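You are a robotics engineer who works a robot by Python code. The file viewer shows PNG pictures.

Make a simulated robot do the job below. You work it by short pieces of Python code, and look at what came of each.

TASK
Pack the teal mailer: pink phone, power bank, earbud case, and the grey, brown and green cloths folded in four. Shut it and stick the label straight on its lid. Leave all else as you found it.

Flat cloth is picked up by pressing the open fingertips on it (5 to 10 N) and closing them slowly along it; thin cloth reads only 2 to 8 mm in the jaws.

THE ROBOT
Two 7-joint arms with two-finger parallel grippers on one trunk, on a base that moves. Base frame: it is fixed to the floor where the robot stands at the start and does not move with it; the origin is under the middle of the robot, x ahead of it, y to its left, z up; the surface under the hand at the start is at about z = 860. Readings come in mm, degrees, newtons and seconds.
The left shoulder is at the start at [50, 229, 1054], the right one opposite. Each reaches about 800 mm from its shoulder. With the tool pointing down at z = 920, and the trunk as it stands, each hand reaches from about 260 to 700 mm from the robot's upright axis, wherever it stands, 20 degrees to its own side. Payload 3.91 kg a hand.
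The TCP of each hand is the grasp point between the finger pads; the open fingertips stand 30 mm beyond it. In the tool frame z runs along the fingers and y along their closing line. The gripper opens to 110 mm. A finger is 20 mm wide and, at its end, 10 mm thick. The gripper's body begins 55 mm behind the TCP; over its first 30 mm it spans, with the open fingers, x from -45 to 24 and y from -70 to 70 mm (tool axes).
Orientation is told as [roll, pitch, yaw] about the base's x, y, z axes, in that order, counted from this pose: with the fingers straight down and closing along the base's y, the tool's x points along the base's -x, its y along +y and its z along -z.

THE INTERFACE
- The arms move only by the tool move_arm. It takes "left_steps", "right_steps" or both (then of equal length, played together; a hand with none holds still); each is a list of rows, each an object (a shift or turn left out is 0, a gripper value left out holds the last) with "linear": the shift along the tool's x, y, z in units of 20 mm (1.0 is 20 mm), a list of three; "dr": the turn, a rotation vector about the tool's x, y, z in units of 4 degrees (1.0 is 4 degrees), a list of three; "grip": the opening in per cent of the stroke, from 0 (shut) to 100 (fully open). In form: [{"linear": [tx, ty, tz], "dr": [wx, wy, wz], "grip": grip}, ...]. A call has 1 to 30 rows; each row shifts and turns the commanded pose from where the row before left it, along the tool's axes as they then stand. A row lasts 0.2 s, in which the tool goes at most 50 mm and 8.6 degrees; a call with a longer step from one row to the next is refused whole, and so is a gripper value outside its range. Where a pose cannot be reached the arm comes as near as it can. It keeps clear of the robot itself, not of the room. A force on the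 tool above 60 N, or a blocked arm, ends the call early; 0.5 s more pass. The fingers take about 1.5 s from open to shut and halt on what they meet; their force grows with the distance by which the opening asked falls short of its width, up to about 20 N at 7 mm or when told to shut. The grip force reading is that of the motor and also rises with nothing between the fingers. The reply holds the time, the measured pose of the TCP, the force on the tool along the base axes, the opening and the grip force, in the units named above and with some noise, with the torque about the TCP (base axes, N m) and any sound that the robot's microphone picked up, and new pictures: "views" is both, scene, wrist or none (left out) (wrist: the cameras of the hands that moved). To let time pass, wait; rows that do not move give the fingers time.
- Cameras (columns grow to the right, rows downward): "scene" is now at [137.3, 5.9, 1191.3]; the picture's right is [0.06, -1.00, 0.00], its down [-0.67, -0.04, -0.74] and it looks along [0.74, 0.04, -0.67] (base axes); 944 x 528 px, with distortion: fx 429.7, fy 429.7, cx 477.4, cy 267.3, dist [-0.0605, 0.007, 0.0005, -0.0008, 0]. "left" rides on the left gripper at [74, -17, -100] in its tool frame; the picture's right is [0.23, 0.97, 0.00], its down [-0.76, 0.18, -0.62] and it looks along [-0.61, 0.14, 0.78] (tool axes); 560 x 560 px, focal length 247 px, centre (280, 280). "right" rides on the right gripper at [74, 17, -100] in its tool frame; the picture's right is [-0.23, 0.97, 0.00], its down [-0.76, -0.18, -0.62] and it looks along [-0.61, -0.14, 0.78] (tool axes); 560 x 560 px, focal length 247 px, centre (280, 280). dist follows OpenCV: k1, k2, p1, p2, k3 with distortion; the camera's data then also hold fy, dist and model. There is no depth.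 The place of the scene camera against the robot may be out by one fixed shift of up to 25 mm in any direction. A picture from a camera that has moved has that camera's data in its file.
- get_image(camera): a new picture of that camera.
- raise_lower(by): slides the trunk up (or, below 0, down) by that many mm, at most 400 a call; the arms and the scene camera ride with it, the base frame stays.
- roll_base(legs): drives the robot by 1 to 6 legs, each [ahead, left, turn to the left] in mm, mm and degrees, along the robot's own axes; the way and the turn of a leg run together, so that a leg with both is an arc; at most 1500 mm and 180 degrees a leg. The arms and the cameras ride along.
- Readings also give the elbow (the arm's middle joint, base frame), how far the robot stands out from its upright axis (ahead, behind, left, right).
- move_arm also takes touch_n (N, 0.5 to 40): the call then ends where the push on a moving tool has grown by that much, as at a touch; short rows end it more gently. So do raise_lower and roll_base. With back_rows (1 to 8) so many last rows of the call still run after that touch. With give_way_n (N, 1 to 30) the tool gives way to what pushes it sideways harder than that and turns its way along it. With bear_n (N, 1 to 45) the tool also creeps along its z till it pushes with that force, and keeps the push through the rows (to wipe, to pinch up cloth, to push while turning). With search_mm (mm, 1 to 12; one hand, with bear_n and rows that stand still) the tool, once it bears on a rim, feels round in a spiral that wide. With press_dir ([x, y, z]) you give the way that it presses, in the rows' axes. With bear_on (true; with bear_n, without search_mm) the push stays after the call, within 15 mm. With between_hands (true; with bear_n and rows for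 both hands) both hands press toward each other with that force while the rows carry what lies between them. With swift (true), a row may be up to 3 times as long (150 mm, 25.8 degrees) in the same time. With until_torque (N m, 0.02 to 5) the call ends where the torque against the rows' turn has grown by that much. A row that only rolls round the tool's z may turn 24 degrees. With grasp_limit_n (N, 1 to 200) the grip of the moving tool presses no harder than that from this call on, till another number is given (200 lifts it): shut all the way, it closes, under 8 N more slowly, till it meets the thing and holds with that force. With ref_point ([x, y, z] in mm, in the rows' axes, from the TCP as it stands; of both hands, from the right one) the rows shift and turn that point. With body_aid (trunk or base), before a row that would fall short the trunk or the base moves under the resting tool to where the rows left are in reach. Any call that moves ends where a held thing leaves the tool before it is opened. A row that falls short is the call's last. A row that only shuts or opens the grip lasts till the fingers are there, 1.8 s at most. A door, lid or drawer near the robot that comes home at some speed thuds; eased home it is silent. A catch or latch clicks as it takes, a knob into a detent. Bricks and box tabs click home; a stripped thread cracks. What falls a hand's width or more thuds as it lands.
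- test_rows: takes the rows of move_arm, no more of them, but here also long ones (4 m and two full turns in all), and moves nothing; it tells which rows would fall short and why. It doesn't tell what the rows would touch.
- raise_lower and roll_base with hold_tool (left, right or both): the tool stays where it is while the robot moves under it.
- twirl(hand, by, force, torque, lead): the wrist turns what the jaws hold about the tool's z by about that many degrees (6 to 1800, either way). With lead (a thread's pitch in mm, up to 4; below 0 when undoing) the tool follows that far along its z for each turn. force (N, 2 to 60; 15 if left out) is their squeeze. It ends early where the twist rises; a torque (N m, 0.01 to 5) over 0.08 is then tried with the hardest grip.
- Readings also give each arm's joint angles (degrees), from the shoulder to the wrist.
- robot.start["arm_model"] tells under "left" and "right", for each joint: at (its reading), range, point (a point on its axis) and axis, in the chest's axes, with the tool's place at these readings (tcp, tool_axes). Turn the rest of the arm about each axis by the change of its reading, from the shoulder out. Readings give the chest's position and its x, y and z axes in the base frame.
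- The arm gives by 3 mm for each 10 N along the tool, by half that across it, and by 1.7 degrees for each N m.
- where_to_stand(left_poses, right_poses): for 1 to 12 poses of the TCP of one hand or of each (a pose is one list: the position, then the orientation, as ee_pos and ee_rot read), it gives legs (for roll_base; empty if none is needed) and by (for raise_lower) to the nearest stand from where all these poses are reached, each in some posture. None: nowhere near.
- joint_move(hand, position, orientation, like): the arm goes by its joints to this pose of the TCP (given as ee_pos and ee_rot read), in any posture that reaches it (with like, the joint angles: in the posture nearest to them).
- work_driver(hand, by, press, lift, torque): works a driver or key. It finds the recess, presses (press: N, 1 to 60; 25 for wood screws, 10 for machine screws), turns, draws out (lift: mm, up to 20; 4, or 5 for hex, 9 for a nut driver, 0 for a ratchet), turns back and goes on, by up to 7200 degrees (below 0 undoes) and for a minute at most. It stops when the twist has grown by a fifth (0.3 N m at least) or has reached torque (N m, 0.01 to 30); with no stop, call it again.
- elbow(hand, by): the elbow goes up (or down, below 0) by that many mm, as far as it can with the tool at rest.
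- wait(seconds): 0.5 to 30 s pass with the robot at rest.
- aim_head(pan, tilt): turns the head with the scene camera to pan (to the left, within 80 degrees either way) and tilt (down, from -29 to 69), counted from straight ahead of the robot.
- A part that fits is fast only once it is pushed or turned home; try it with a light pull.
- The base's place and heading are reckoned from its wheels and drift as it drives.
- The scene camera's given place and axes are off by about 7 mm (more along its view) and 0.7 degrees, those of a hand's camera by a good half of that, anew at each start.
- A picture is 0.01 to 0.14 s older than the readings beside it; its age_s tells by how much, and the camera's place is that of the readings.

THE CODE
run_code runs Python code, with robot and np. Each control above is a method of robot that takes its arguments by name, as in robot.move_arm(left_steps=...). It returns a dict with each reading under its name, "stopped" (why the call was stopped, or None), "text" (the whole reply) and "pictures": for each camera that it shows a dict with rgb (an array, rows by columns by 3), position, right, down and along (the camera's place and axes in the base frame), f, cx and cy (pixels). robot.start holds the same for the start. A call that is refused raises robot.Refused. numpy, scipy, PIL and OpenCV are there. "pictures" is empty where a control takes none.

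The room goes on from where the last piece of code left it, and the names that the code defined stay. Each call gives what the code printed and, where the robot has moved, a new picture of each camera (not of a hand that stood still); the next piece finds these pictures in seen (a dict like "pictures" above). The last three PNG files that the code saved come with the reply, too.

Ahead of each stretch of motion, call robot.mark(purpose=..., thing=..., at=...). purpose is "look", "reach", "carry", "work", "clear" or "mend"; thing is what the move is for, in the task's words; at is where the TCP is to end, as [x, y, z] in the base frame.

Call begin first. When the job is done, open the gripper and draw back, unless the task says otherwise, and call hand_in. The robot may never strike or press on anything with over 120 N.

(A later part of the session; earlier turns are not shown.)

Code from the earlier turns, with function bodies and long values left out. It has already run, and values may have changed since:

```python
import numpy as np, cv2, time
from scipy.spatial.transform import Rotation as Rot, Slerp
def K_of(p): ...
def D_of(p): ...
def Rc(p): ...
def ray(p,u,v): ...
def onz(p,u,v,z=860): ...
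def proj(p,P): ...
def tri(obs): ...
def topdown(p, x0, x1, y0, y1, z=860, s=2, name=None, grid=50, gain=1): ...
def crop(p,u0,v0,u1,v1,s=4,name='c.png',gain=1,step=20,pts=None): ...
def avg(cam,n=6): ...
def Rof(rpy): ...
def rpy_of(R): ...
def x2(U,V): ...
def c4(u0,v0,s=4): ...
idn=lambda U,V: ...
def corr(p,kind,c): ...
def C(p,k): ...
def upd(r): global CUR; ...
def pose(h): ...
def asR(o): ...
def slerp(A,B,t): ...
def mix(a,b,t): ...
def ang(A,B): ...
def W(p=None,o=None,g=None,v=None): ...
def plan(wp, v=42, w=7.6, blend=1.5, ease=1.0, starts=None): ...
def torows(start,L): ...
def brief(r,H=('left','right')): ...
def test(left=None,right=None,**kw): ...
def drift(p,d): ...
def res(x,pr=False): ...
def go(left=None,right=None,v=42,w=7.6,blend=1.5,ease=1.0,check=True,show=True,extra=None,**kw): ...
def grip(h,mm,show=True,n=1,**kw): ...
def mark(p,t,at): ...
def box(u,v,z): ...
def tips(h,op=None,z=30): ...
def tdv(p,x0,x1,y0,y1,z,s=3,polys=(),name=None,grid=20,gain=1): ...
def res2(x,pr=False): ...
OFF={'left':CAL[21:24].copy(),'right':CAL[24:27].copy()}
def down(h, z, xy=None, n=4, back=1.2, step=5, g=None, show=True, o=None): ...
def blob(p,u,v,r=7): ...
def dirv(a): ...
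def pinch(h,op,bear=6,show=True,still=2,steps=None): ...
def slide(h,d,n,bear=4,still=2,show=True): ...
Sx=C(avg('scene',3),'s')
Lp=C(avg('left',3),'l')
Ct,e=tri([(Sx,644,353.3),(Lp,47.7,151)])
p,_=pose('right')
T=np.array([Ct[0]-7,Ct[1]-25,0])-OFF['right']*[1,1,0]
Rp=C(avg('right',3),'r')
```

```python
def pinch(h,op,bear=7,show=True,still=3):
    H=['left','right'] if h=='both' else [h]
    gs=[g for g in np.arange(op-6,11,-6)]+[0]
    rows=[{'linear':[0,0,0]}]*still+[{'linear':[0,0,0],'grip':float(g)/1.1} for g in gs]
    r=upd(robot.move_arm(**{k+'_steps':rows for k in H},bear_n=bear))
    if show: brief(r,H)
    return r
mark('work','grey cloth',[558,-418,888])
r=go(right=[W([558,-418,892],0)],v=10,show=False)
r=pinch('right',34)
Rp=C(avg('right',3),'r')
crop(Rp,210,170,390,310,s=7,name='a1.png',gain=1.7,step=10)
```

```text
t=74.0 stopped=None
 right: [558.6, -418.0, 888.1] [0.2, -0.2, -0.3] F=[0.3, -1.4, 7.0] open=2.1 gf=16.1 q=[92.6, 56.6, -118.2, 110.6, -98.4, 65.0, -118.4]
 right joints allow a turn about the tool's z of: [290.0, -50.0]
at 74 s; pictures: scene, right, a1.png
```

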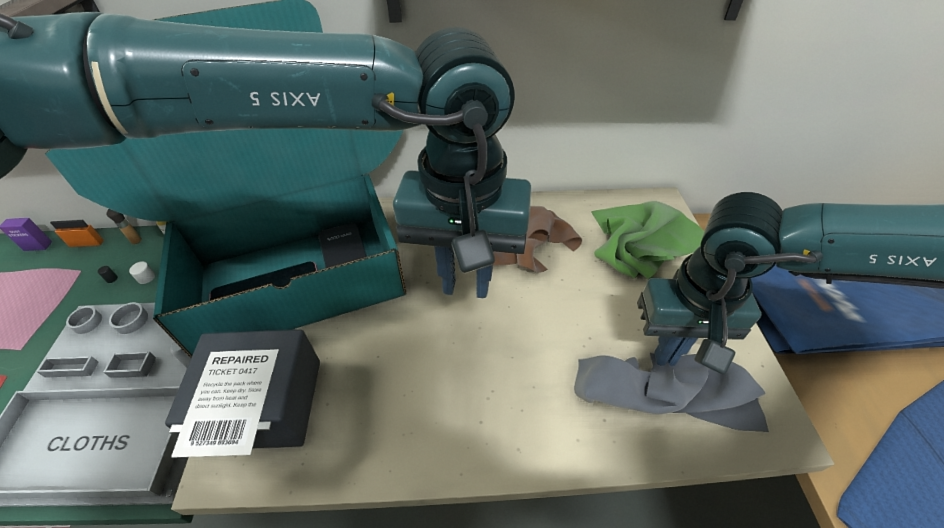

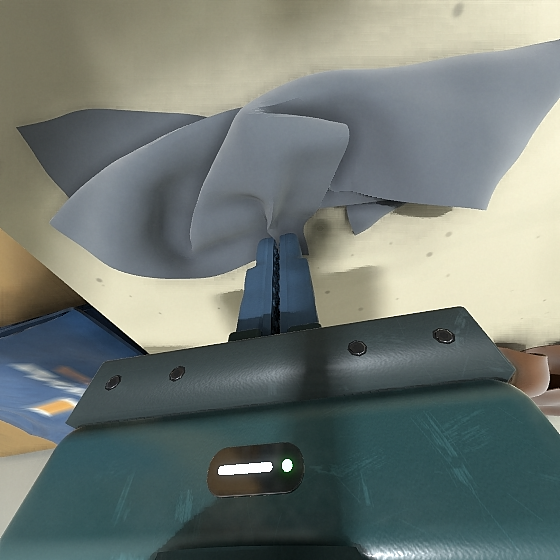

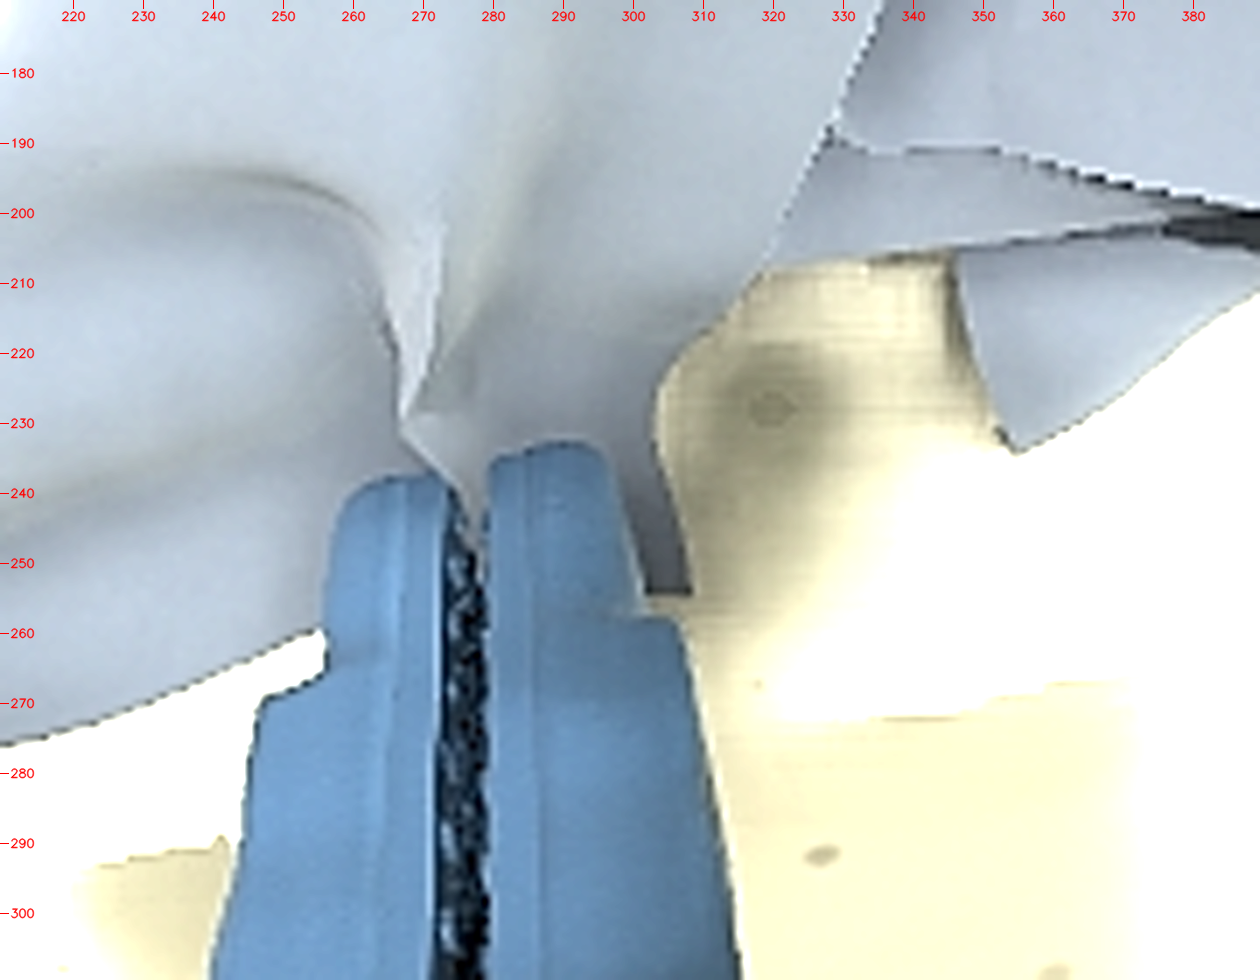

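```python
mark('work','grey cloth',[590,-490,985])
r=go(right=[W([560,-425,925],-10,v=20),W([590,-490,985],-70)],v=28)
Rp=C(avg('right',3),'r');Sx=C(avg('scene',3),'s');Lp=C(avg('left',3),'l')
crop(Sx,540,260,820,440,s=6,name='a1.png',gain=1.4,step=10)
crop(Lp,0,0,200,190,s=6,name='a2.png',gain=1.4,step=10)
```

```text
t=76.8 stopped=None
 right: [590.0, -489.7, 982.1] [-0.1, 0.0, -69.8] F=[-0.3, 0.4, -0.2] open=1.8 gf=16.1 q=[103.0, 66.8, -112.5, 106.4, -88.0, 78.6, -65.9]
 right joints allow a turn about the tool's z of: [230.0, -100.0]
at 77 s; pictures: scene, right, a1.png, a2.png
```

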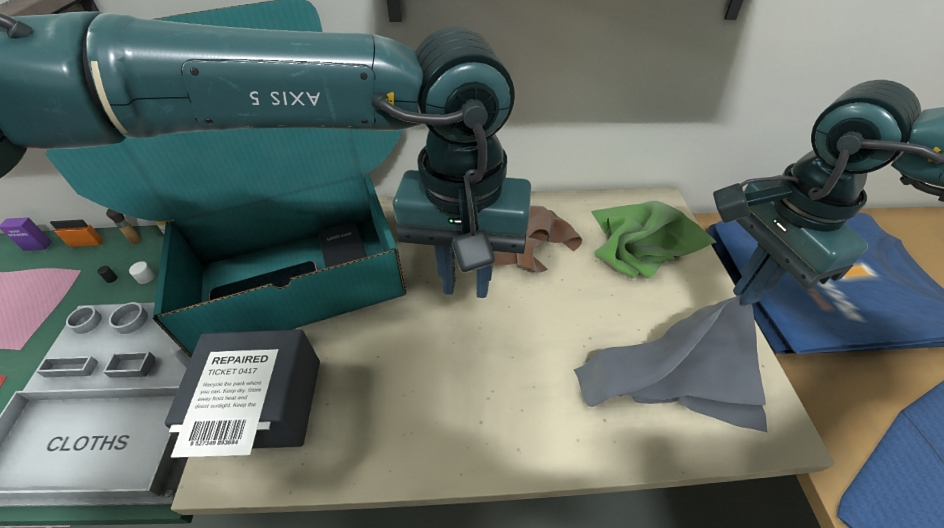

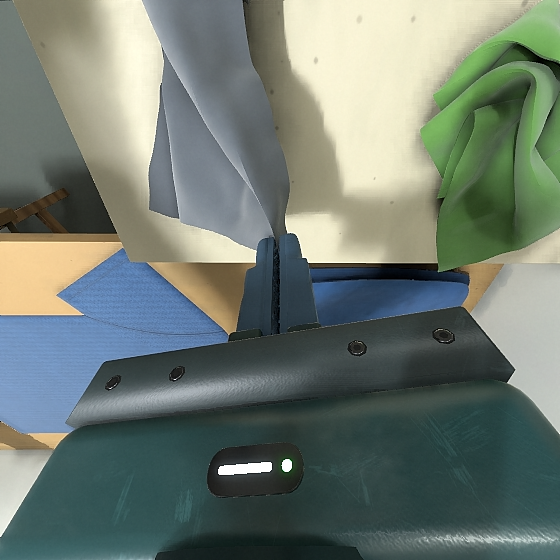

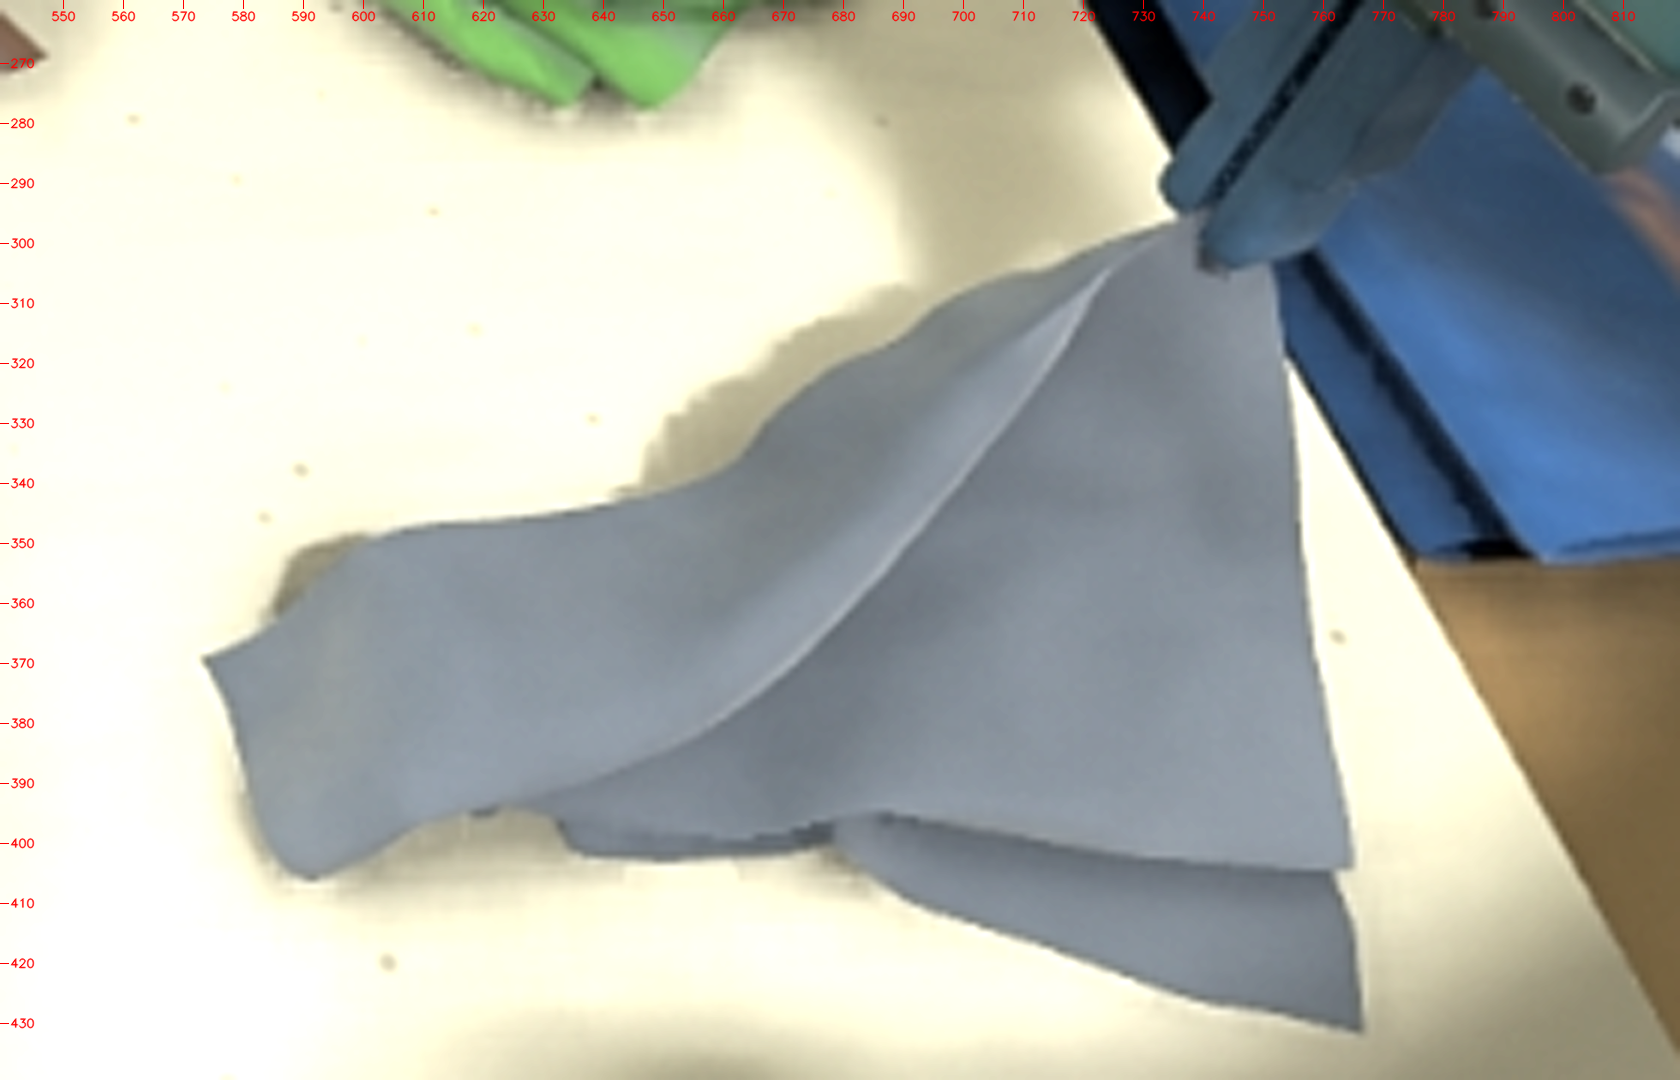

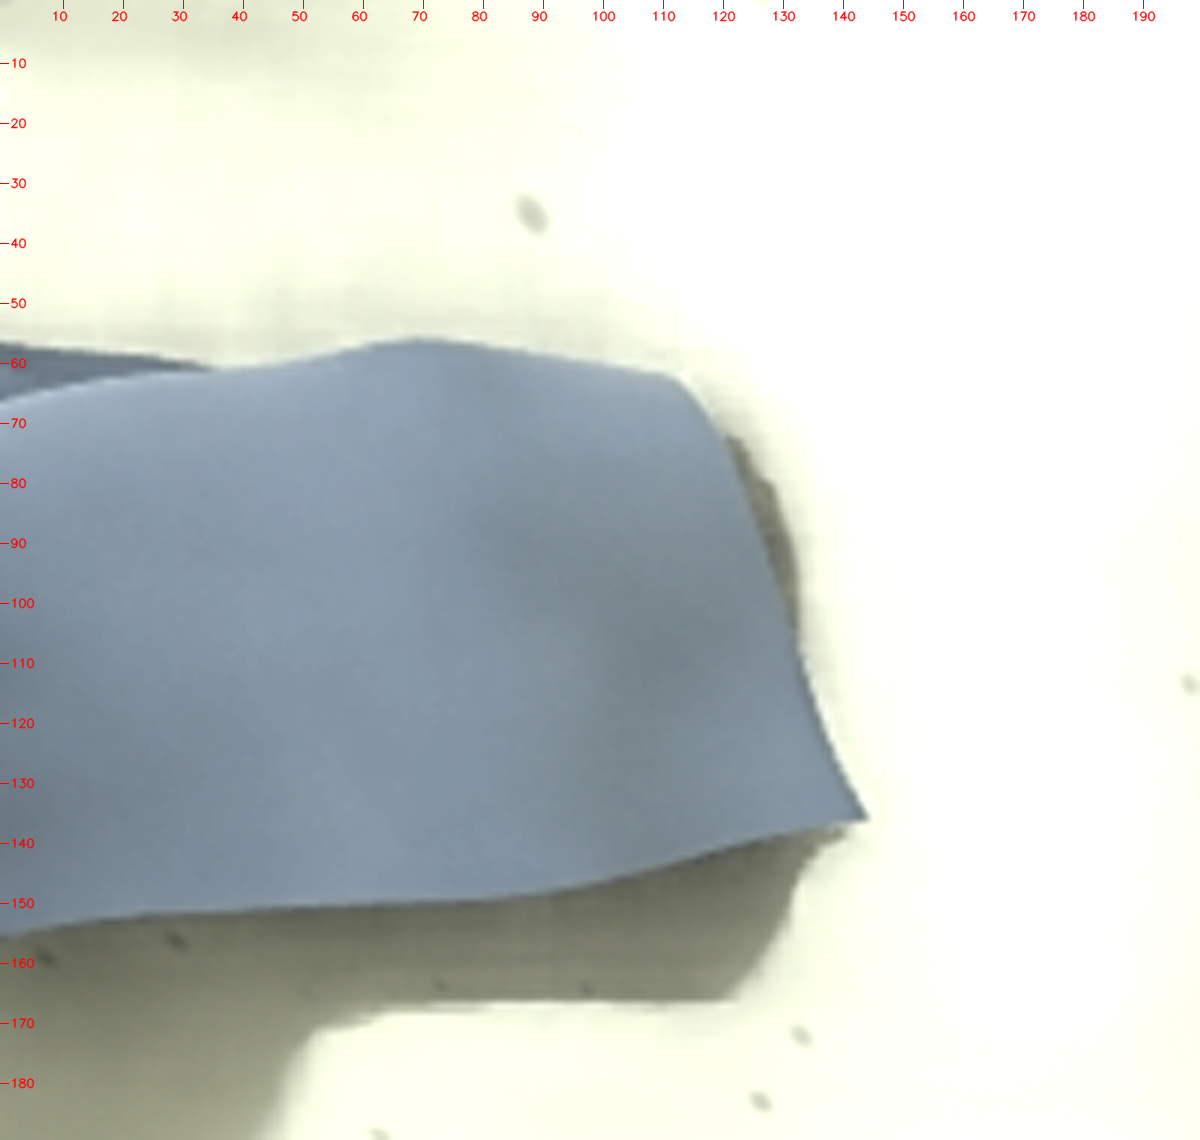

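```python
Bt,e=tri([(Sx,573,369),(Lp,144.3,136.3)]);print(Bt,e,tri([(Sx,589,405.5),(Lp,113,63)]),tri([(Sx,580,385),(Lp,132.5,106)]))
tdv(Sx,440,620,-440,-260,862,s=4,name='a1.png',gain=1.4)
T=Bt*[1,1,0]+21*dirv(186)+5*dirv(276)-OFF['left']*[1,1,0];print(T)
print(test(left=[W(T+[0,30,960],80,30),W(T+[0,0,930],96),W(T+[0,0,889])])['text'])
```

```text
[ 540.71 -299.06  860.32] [0.4, 0.4] (array([ 491.56, -312.07,  864.39]), [0.6, 0.6]) (array([ 518.58, -304.83,  861.22]), [0.9, 0.9])
[ 520.12 -307.55    0.  ]
every row is in reach
at 77 s; pictures: scene, a1.png
```

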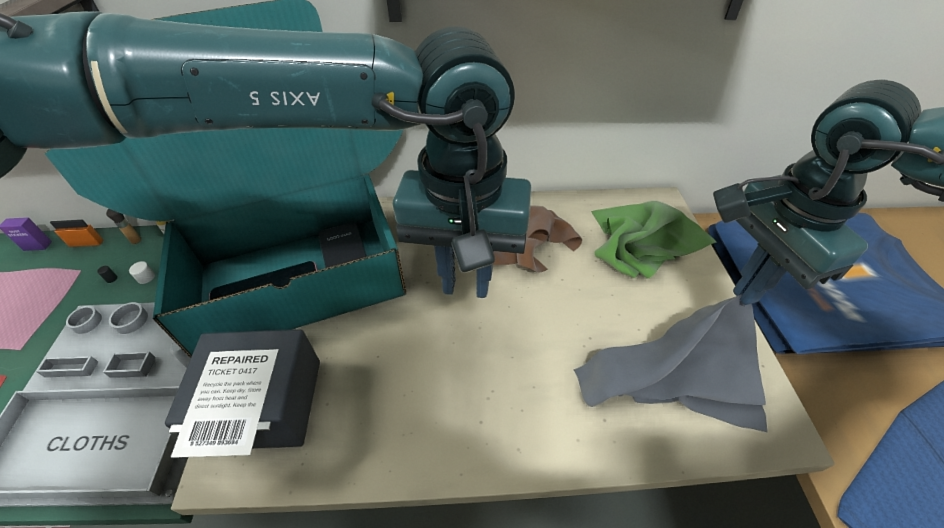

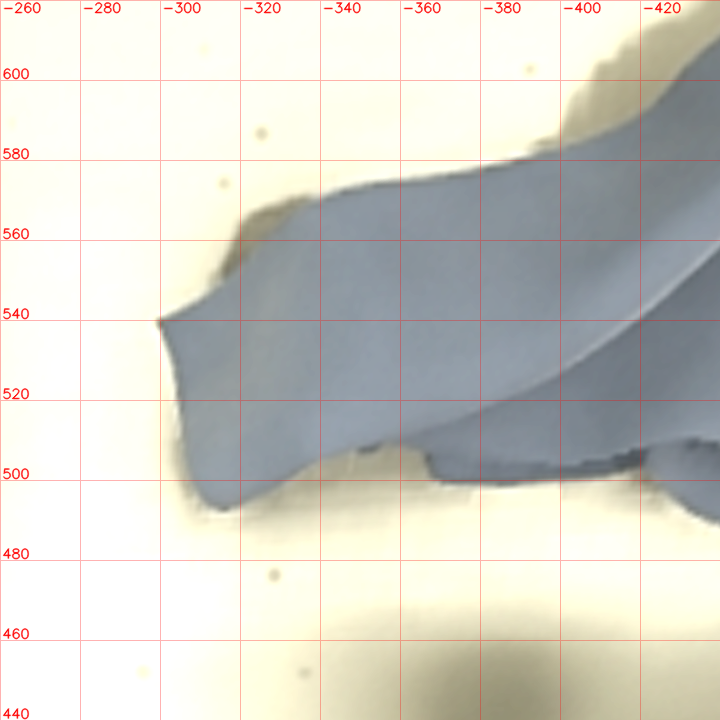

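```python
T=Bt*[1,1,0]+21*dirv(194)+6*dirv(284)-OFF['left']*[1,1,0]
mark('reach','grey cloth',T+[0,0,890])
r=go(left=[W(T+[5,40,965],85,30),W(T+[0,0,930],104),W(T+[0,0,908],v=15)],v=35)
Lp=C(avg('left',3),'l')
tdv(Lp,460,600,-400,-260,860,s=5,polys=tips('left'),name='a2.png',gain=1.4)
```

```text
t=80.7 stopped=None
 left: [519.6, -311.3, 908.4] [0.4, -0.1, 103.6] F=[0.1, 0.2, 0.2] open=29.9 gf=0.0 q=[89.5, -16.0, -111.0, 71.7, -83.2, 70.2, 4.3]
 left joints allow a turn about the tool's z of: [170.0, -170.0]
at 81 s; pictures: scene, left, a2.png
```

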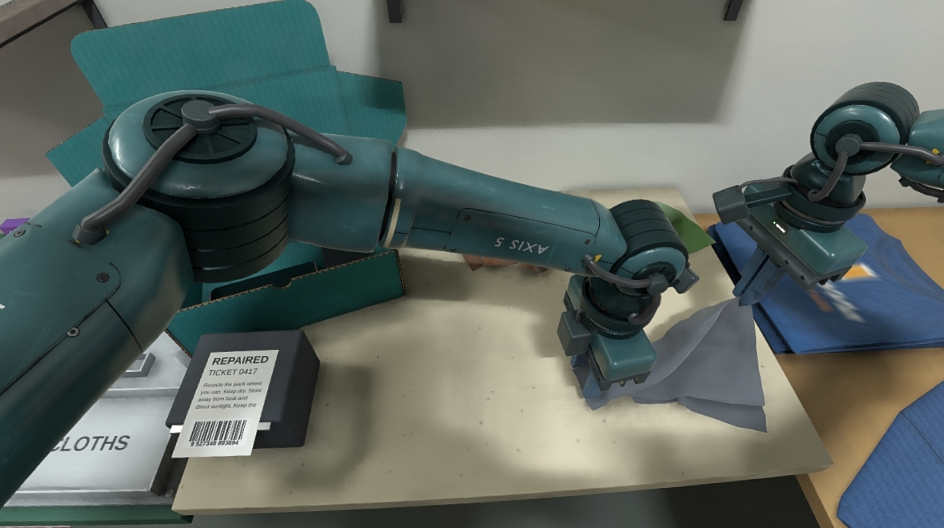

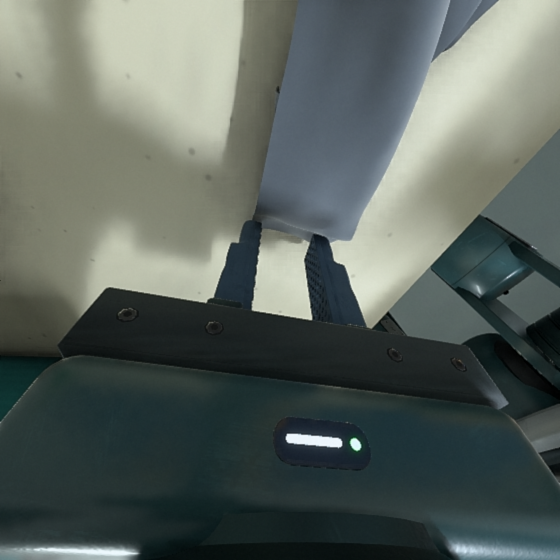

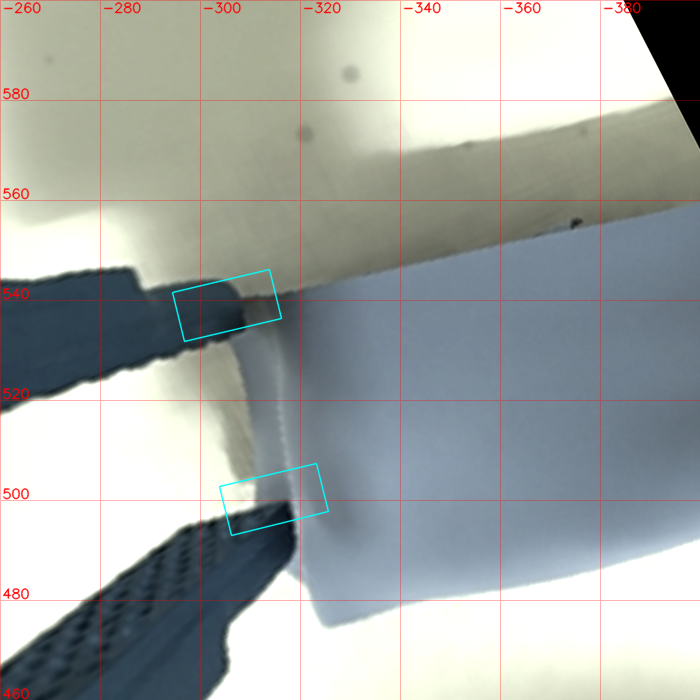

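```python
mark('work','grey cloth',[519,-314,890])
r=go(left=[W([519,-314,894],103)],v=10,show=False)
r=pinch('left',30)
Lp=C(avg('left',3),'l')
crop(Lp,200,160,380,300,s=7,name='a1.png',gain=1.7,step=10)
```

```text
t=88.6 stopped=None
 left: [519.6, -314.4, 891.2] [-0.2, 0.3, 103.0] F=[-0.1, -0.2, 6.9] open=2.3 gf=3.9 q=[87.6, -16.9, -112.5, 70.3, -84.8, 68.5, 3.9]
 left joints allow a turn about the tool's z of: [170.0, -170.0]
at 89 s; pictures: scene, left, a1.png
```

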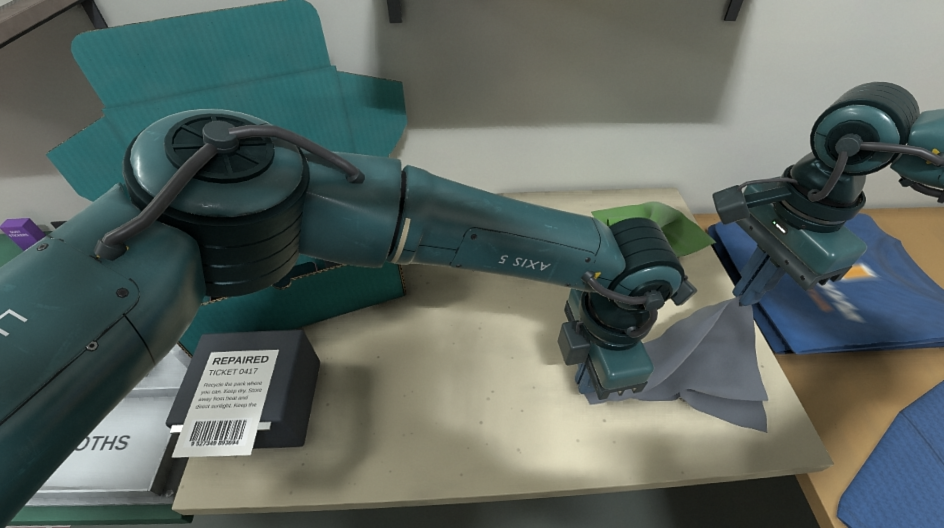

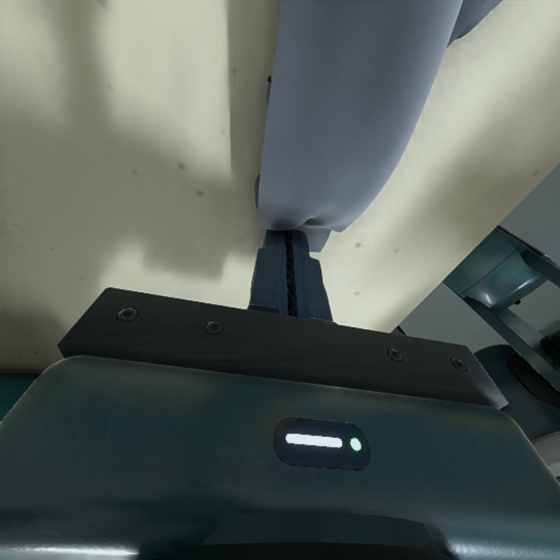

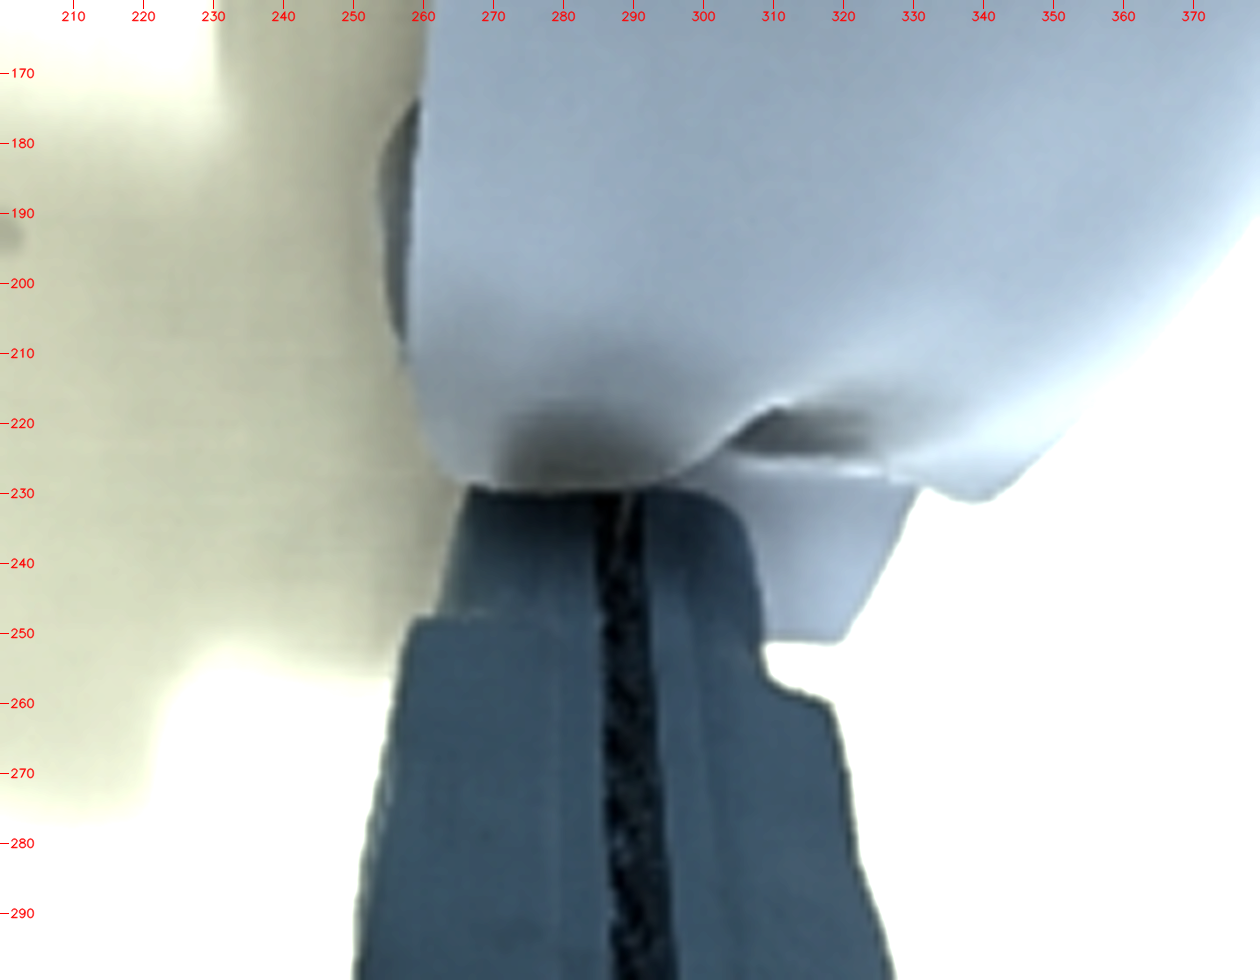

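```python
EX,EY,EZ=dirv(6),dirv(96),np.array([0,0,1.])
def rot(ax,deg): return Rot.from_rotvec(np.array(ax,float)/np.linalg.norm(ax)*np.radians(deg)).as_matrix()
def WT(tip,R,g=None,v=None): R=asR(R);return W(np.array(tip,float)-30*R[:,2],R,g,v)
def tip(h): p,R=pose(h);return p+30*R[:,2]
RLc=rot(EX,-14)@asR(96);RRc=rot(EX,14)@asR(-84)
print(np.linalg.norm(tip('left')-tip('right')))
ctr=np.array([560,-235,1095.])
mark('work','grey cloth',ctr+100*EY+[0,0,30])
tl,tr=tip('left'),tip('right')
r=go(left=[WT(tl+[3,8,45],rot(EX,-5)@asR(100),v=20),WT([540,-230,1010],RLc),WT(ctr+100*EY,RLc)],
     right=[WT(tr+[0,8,15],rot(EX,5)@asR(-75)),WT([575,-425,1020],RRc),WT(ctr-100*EY,RRc)],v=32)
```

```text
208.97937274552956
t=91.5 stopped=None
 left: [548.8, -128.1, 1121.8] [0.0, 13.9, 96.4] F=[-0.1, -0.2, -0.4] open=2.1 gf=4.4 q=[107.1, 27.0, -92.9, 100.9, -70.3, 78.7, -16.0]
 right: [571.8, -340.7, 1123.5] [-0.1, 14.0, -84.0] F=[-0.4, -0.2, 0.4] open=1.8 gf=16.0 q=[113.0, 53.5, -100.1, 108.1, -66.2, 82.6, -36.5]
 left joints allow a turn about the tool's z of: [160.0, -230.0]
 right joints allow a turn about the tool's z of: [220.0, -140.0]
at 92 s; pictures: scene, right, left
```

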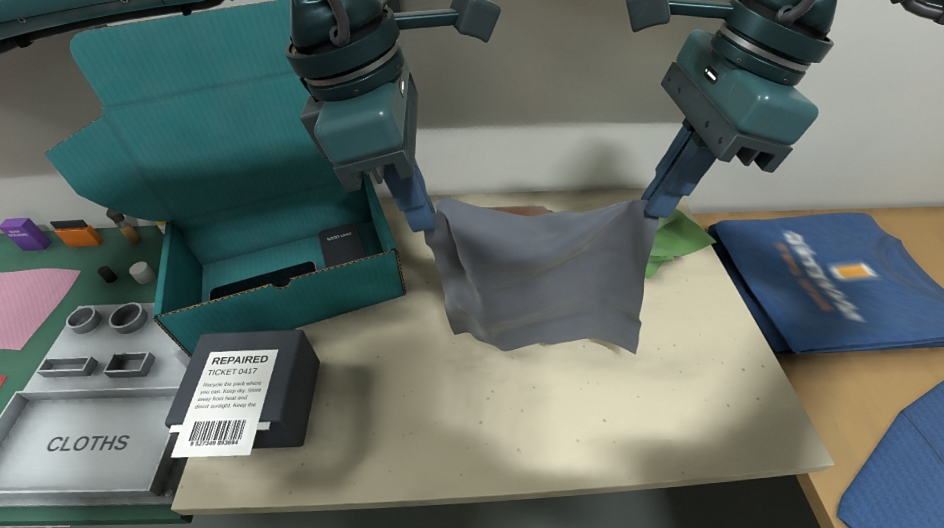

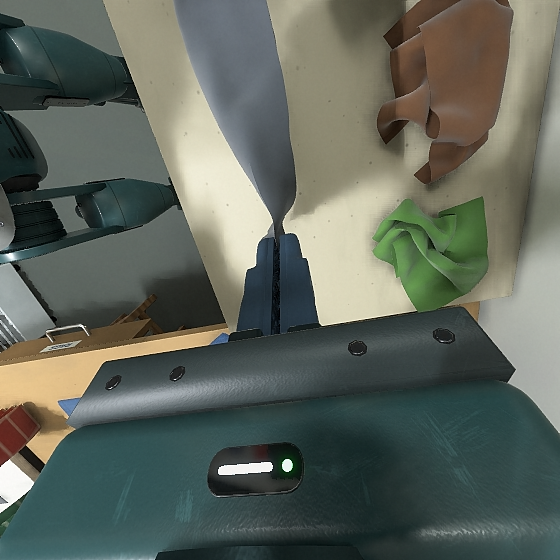

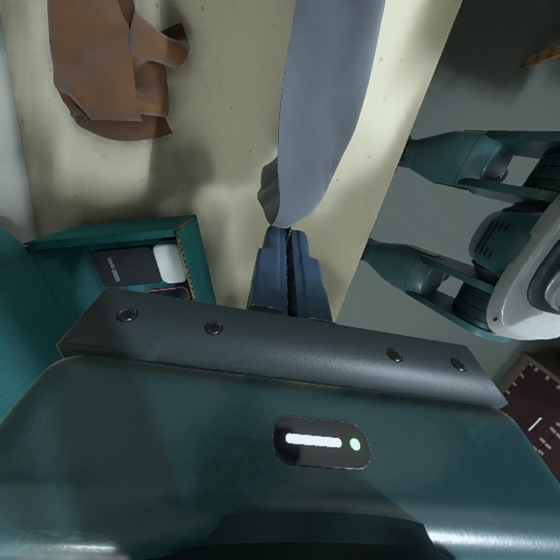

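```python
Sx=C(avg('scene',4),'s')
crop(Sx,400,170,690,380,s=6,name='a1.png',gain=1.6,step=10)
def onplane(p,u,v,P0,n):
    o,d=ray(p,u,v);return o+d*((np.array(P0)-o)@n)/(d@n)
for uv in((453,334),(636,353),(505,351),(590,340),(425,240),(440,200),(655,222),(560,212)): print(uv,onplane(Sx,*uv,ctr,EX))
```

```text
(453, 334) [ 551.24 -151.61  913.3 ]
(636, 353) [ 576.17 -388.84  845.82]
(505, 351) [ 557.85 -214.53  869.23]
(590, 340) [ 568.85 -319.2   884.55]
(425, 240) [ 549.26 -132.81 1067.59]
(440, 200) [ 550.96 -149.01 1112.7 ]
(655, 222) [ 571.09 -340.54 1079.34]
(560, 212) [ 561.68 -250.96 1094.97]
at 94 s; pictures: a1.png
```

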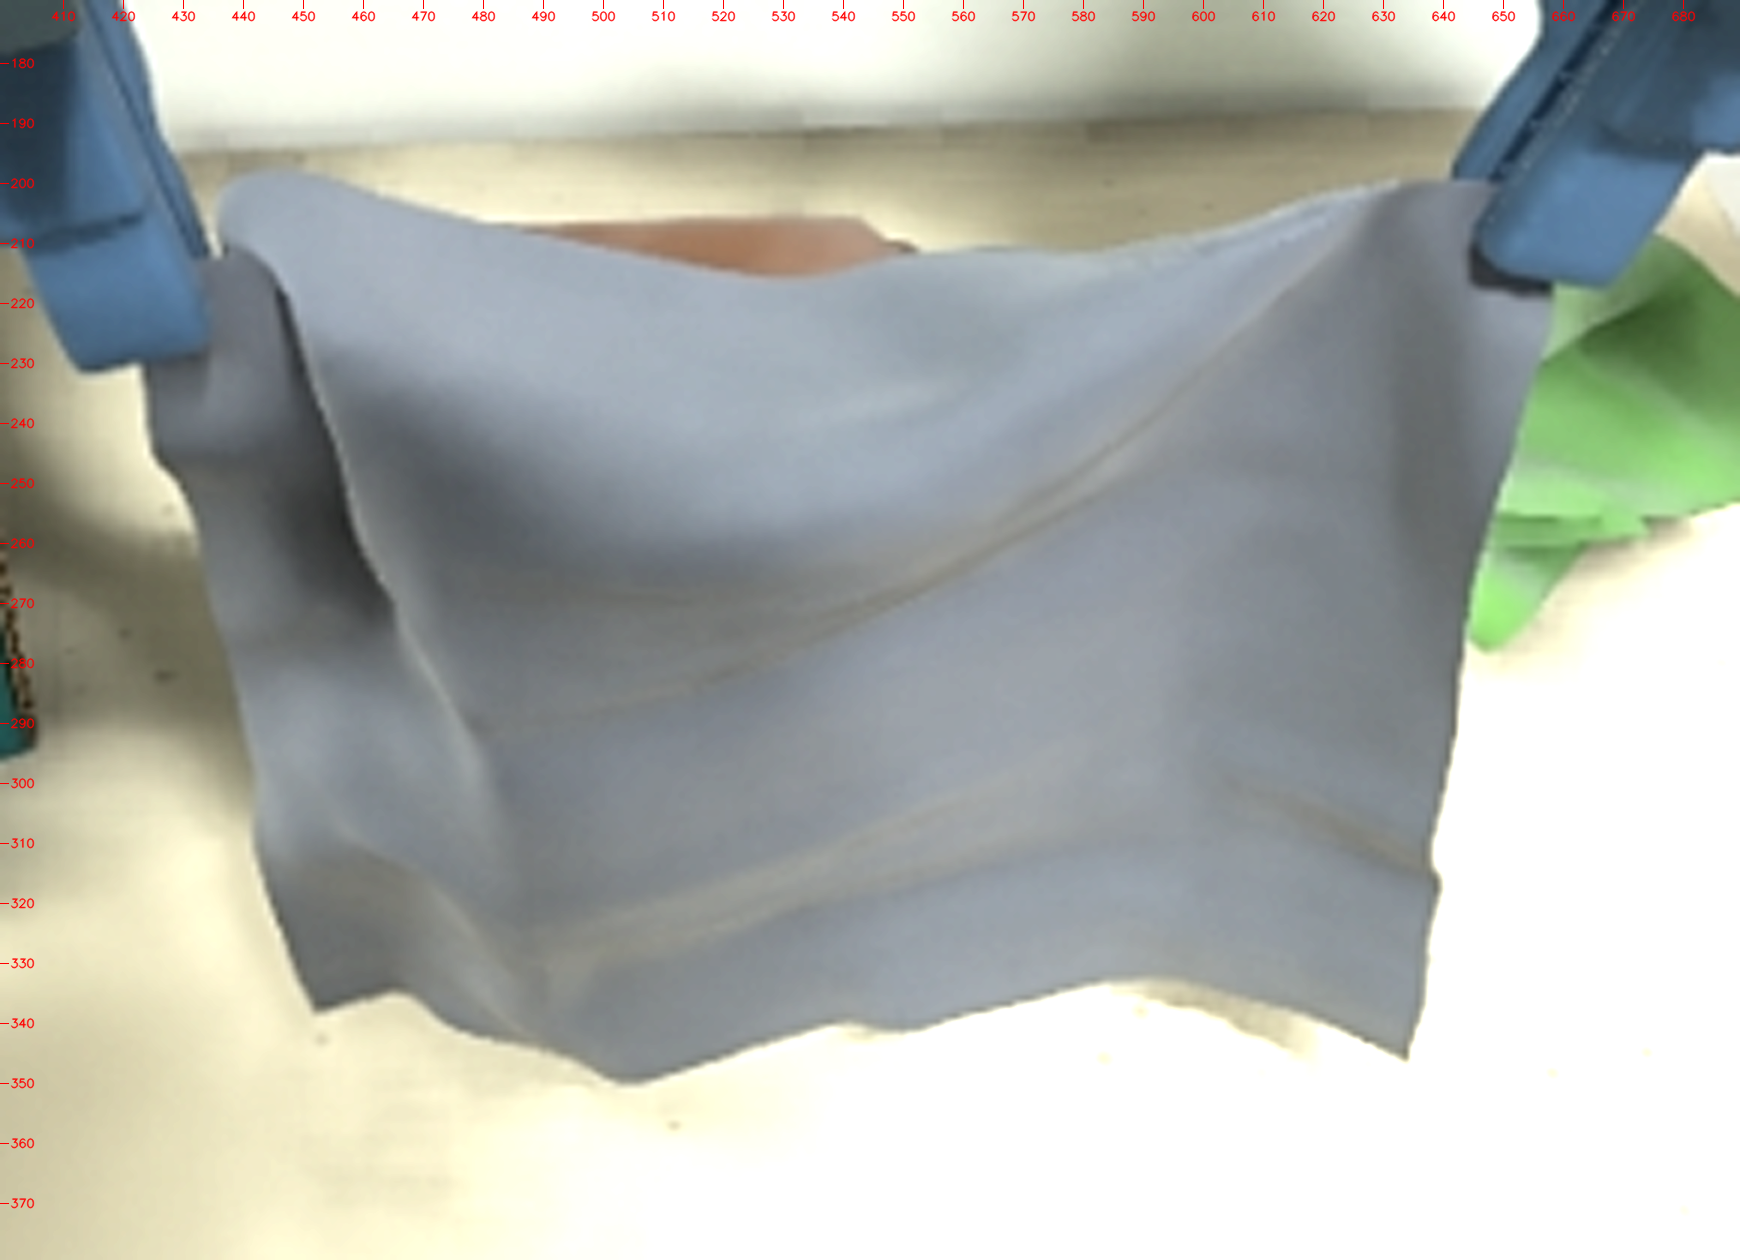

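```python
mark('work','grey cloth',ctr+115*EY+[0,0,30])
r=go(left=[WT(ctr+115*EY,RLc,g=0)],right=[WT(ctr-115*EY,RRc,g=0)],v=4,touch_n=2.0)
time.sleep(1.5)
Sx=C(avg('scene',4),'s')
crop(Sx,390,170,700,380,s=5,name='a1.png',gain=1.6,step=10)
```

```text
t=95.1 stopped=None
 left: [547.6, -114.5, 1123.7] [0.0, 13.8, 95.9] F=[-0.2, -0.3, -0.1] open=2.1 gf=4.7 q=[108.1, 29.3, -93.8, 101.9, -69.3, 78.6, -17.9]
 right: [572.7, -357.1, 1124.3] [0.0, 14.1, -84.0] F=[-0.1, 0.3, 0.2] open=1.8 gf=16.0 q=[114.6, 55.7, -101.9, 108.1, -65.6, 82.9, -39.0]
 left joints allow a turn about the tool's z of: [150.0, -230.0]
 right joints allow a turn about the tool's z of: [220.0, -130.0]
at 96 s; pictures: scene, right, left, a1.png
```

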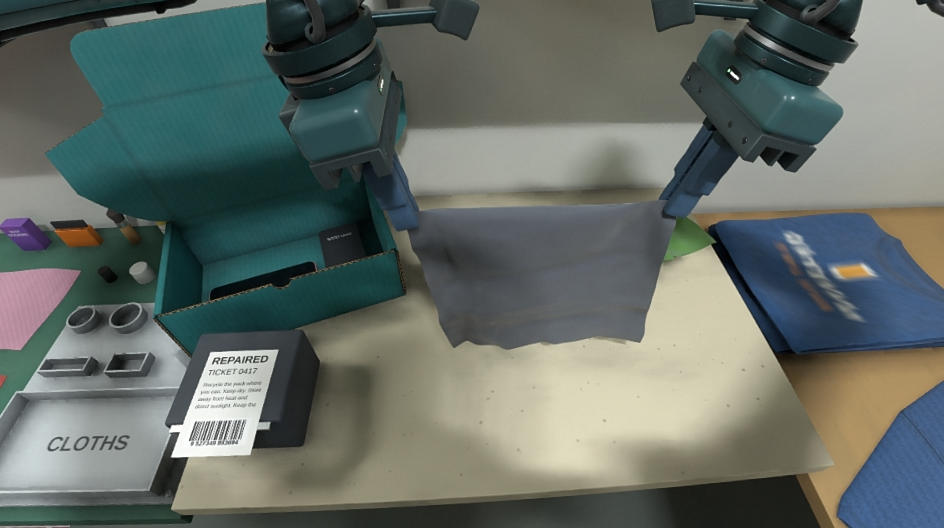

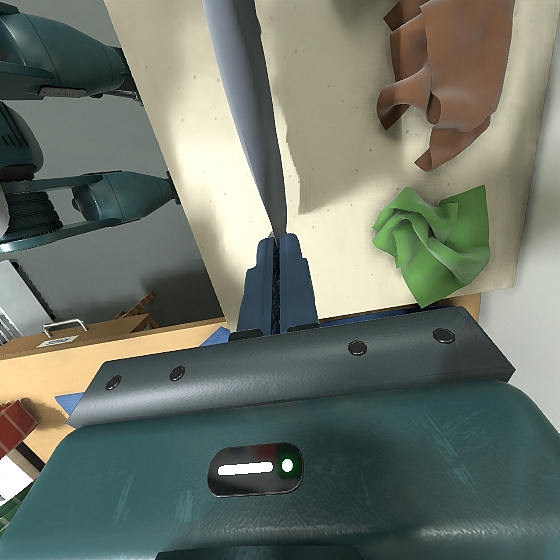

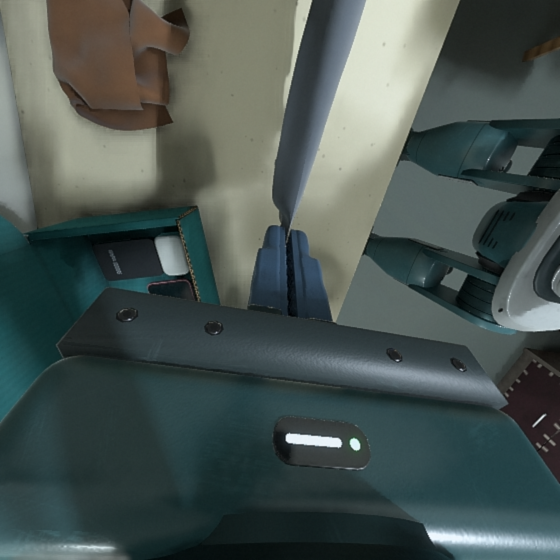

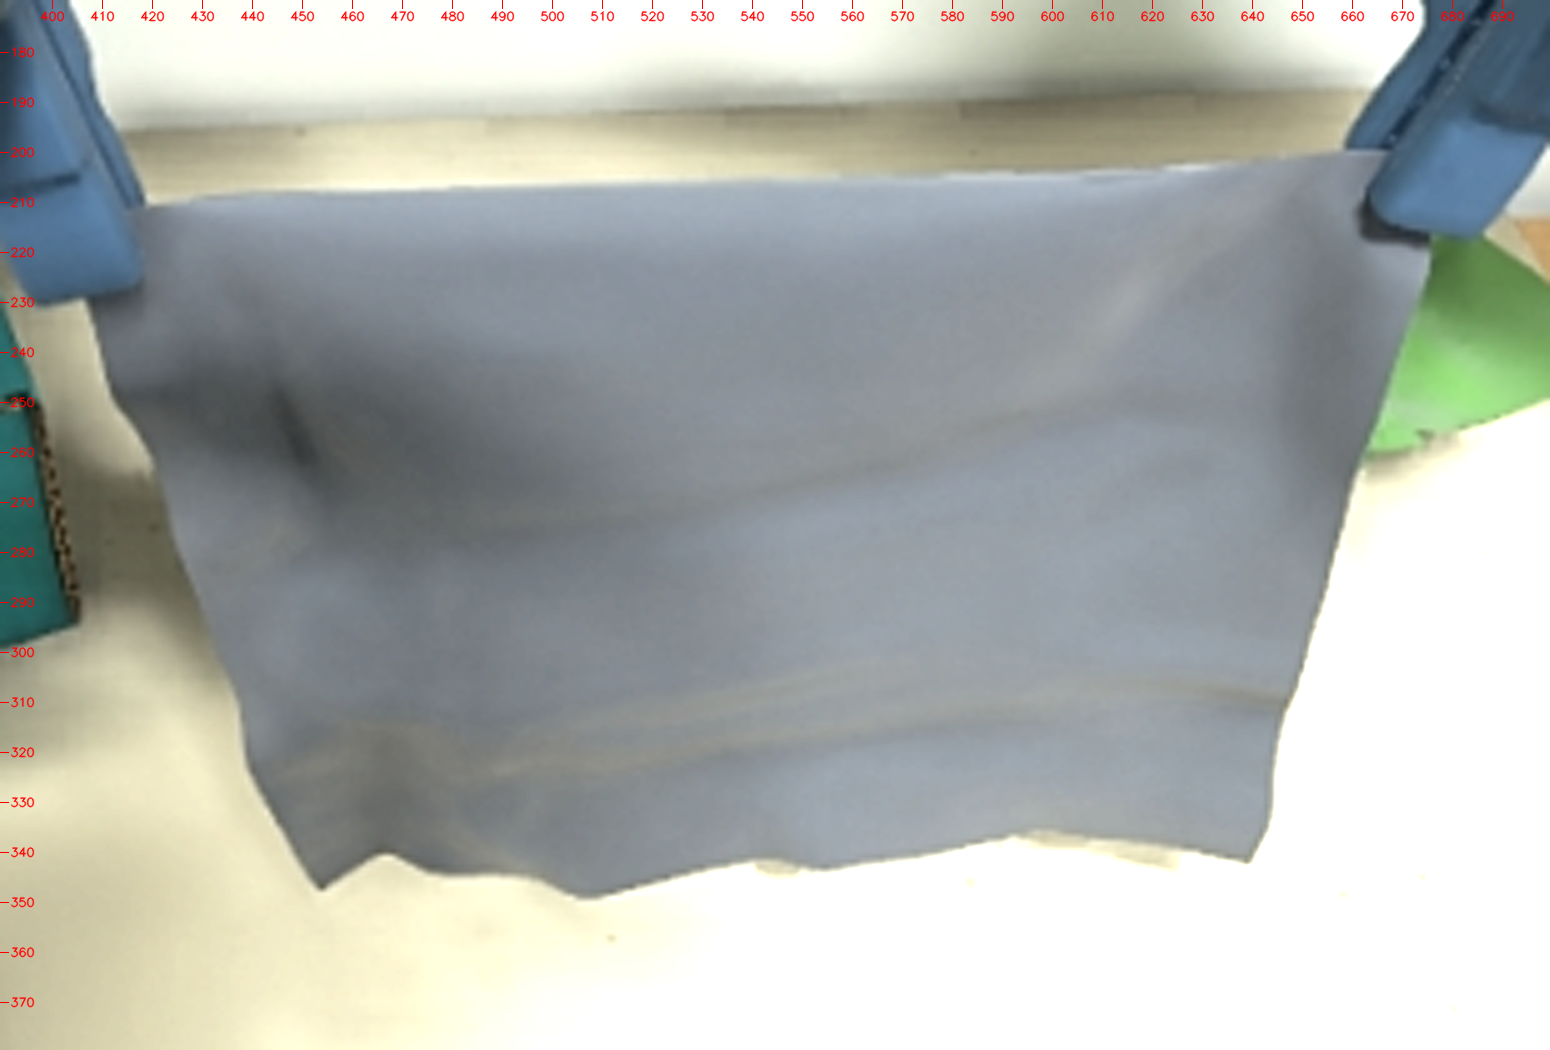

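```python
def lane(x,z,y0=-283): return np.array([560,y0,0.])+EX*(x-560)+[0,0,z]
def both(pts,half,RL,RR,**kw):
    return go(left=[WT(p+half*EY,RL,v=v) for p,v in pts],right=[WT(p-half*EY,RR,v=v) for p,v in pts],**kw)
mark('work','grey cloth',lane(505,990)+114*EY)
r=both([(lane(660,1092),24),(lane(615,1062),16),(lane(505,962),18)],114,RLc,RRc,ease=1.5)
Sx=C(avg('scene',4),'s');Lp=C(avg('left',2),'l');Rp=C(avg('right',2),'r')
tdv(Sx,420,720,-460,-100,858,s=3,name='a1.png',gain=1.3)
```

```text
t=100.2 stopped=None
 left: [491.9, -167.6, 991.3] [0.1, 13.9, 95.9] F=[0.0, -0.4, 0.1] open=2.1 gf=4.1 q=[97.9, 22.2, -104.1, 112.9, -87.3, 63.1, -0.5]
 right: [517.5, -409.9, 992.0] [0.0, 13.7, -83.8] F=[-0.1, 0.1, 0.4] open=1.8 gf=16.2 q=[102.7, 71.3, -110.7, 123.3, -82.2, 70.1, -41.4]
 left joints allow a turn about the tool's z of: [170.0, -170.0]
 right joints allow a turn about the tool's z of: [210.0, -130.0]
at 100 s; pictures: scene, right, left, a1.png
```

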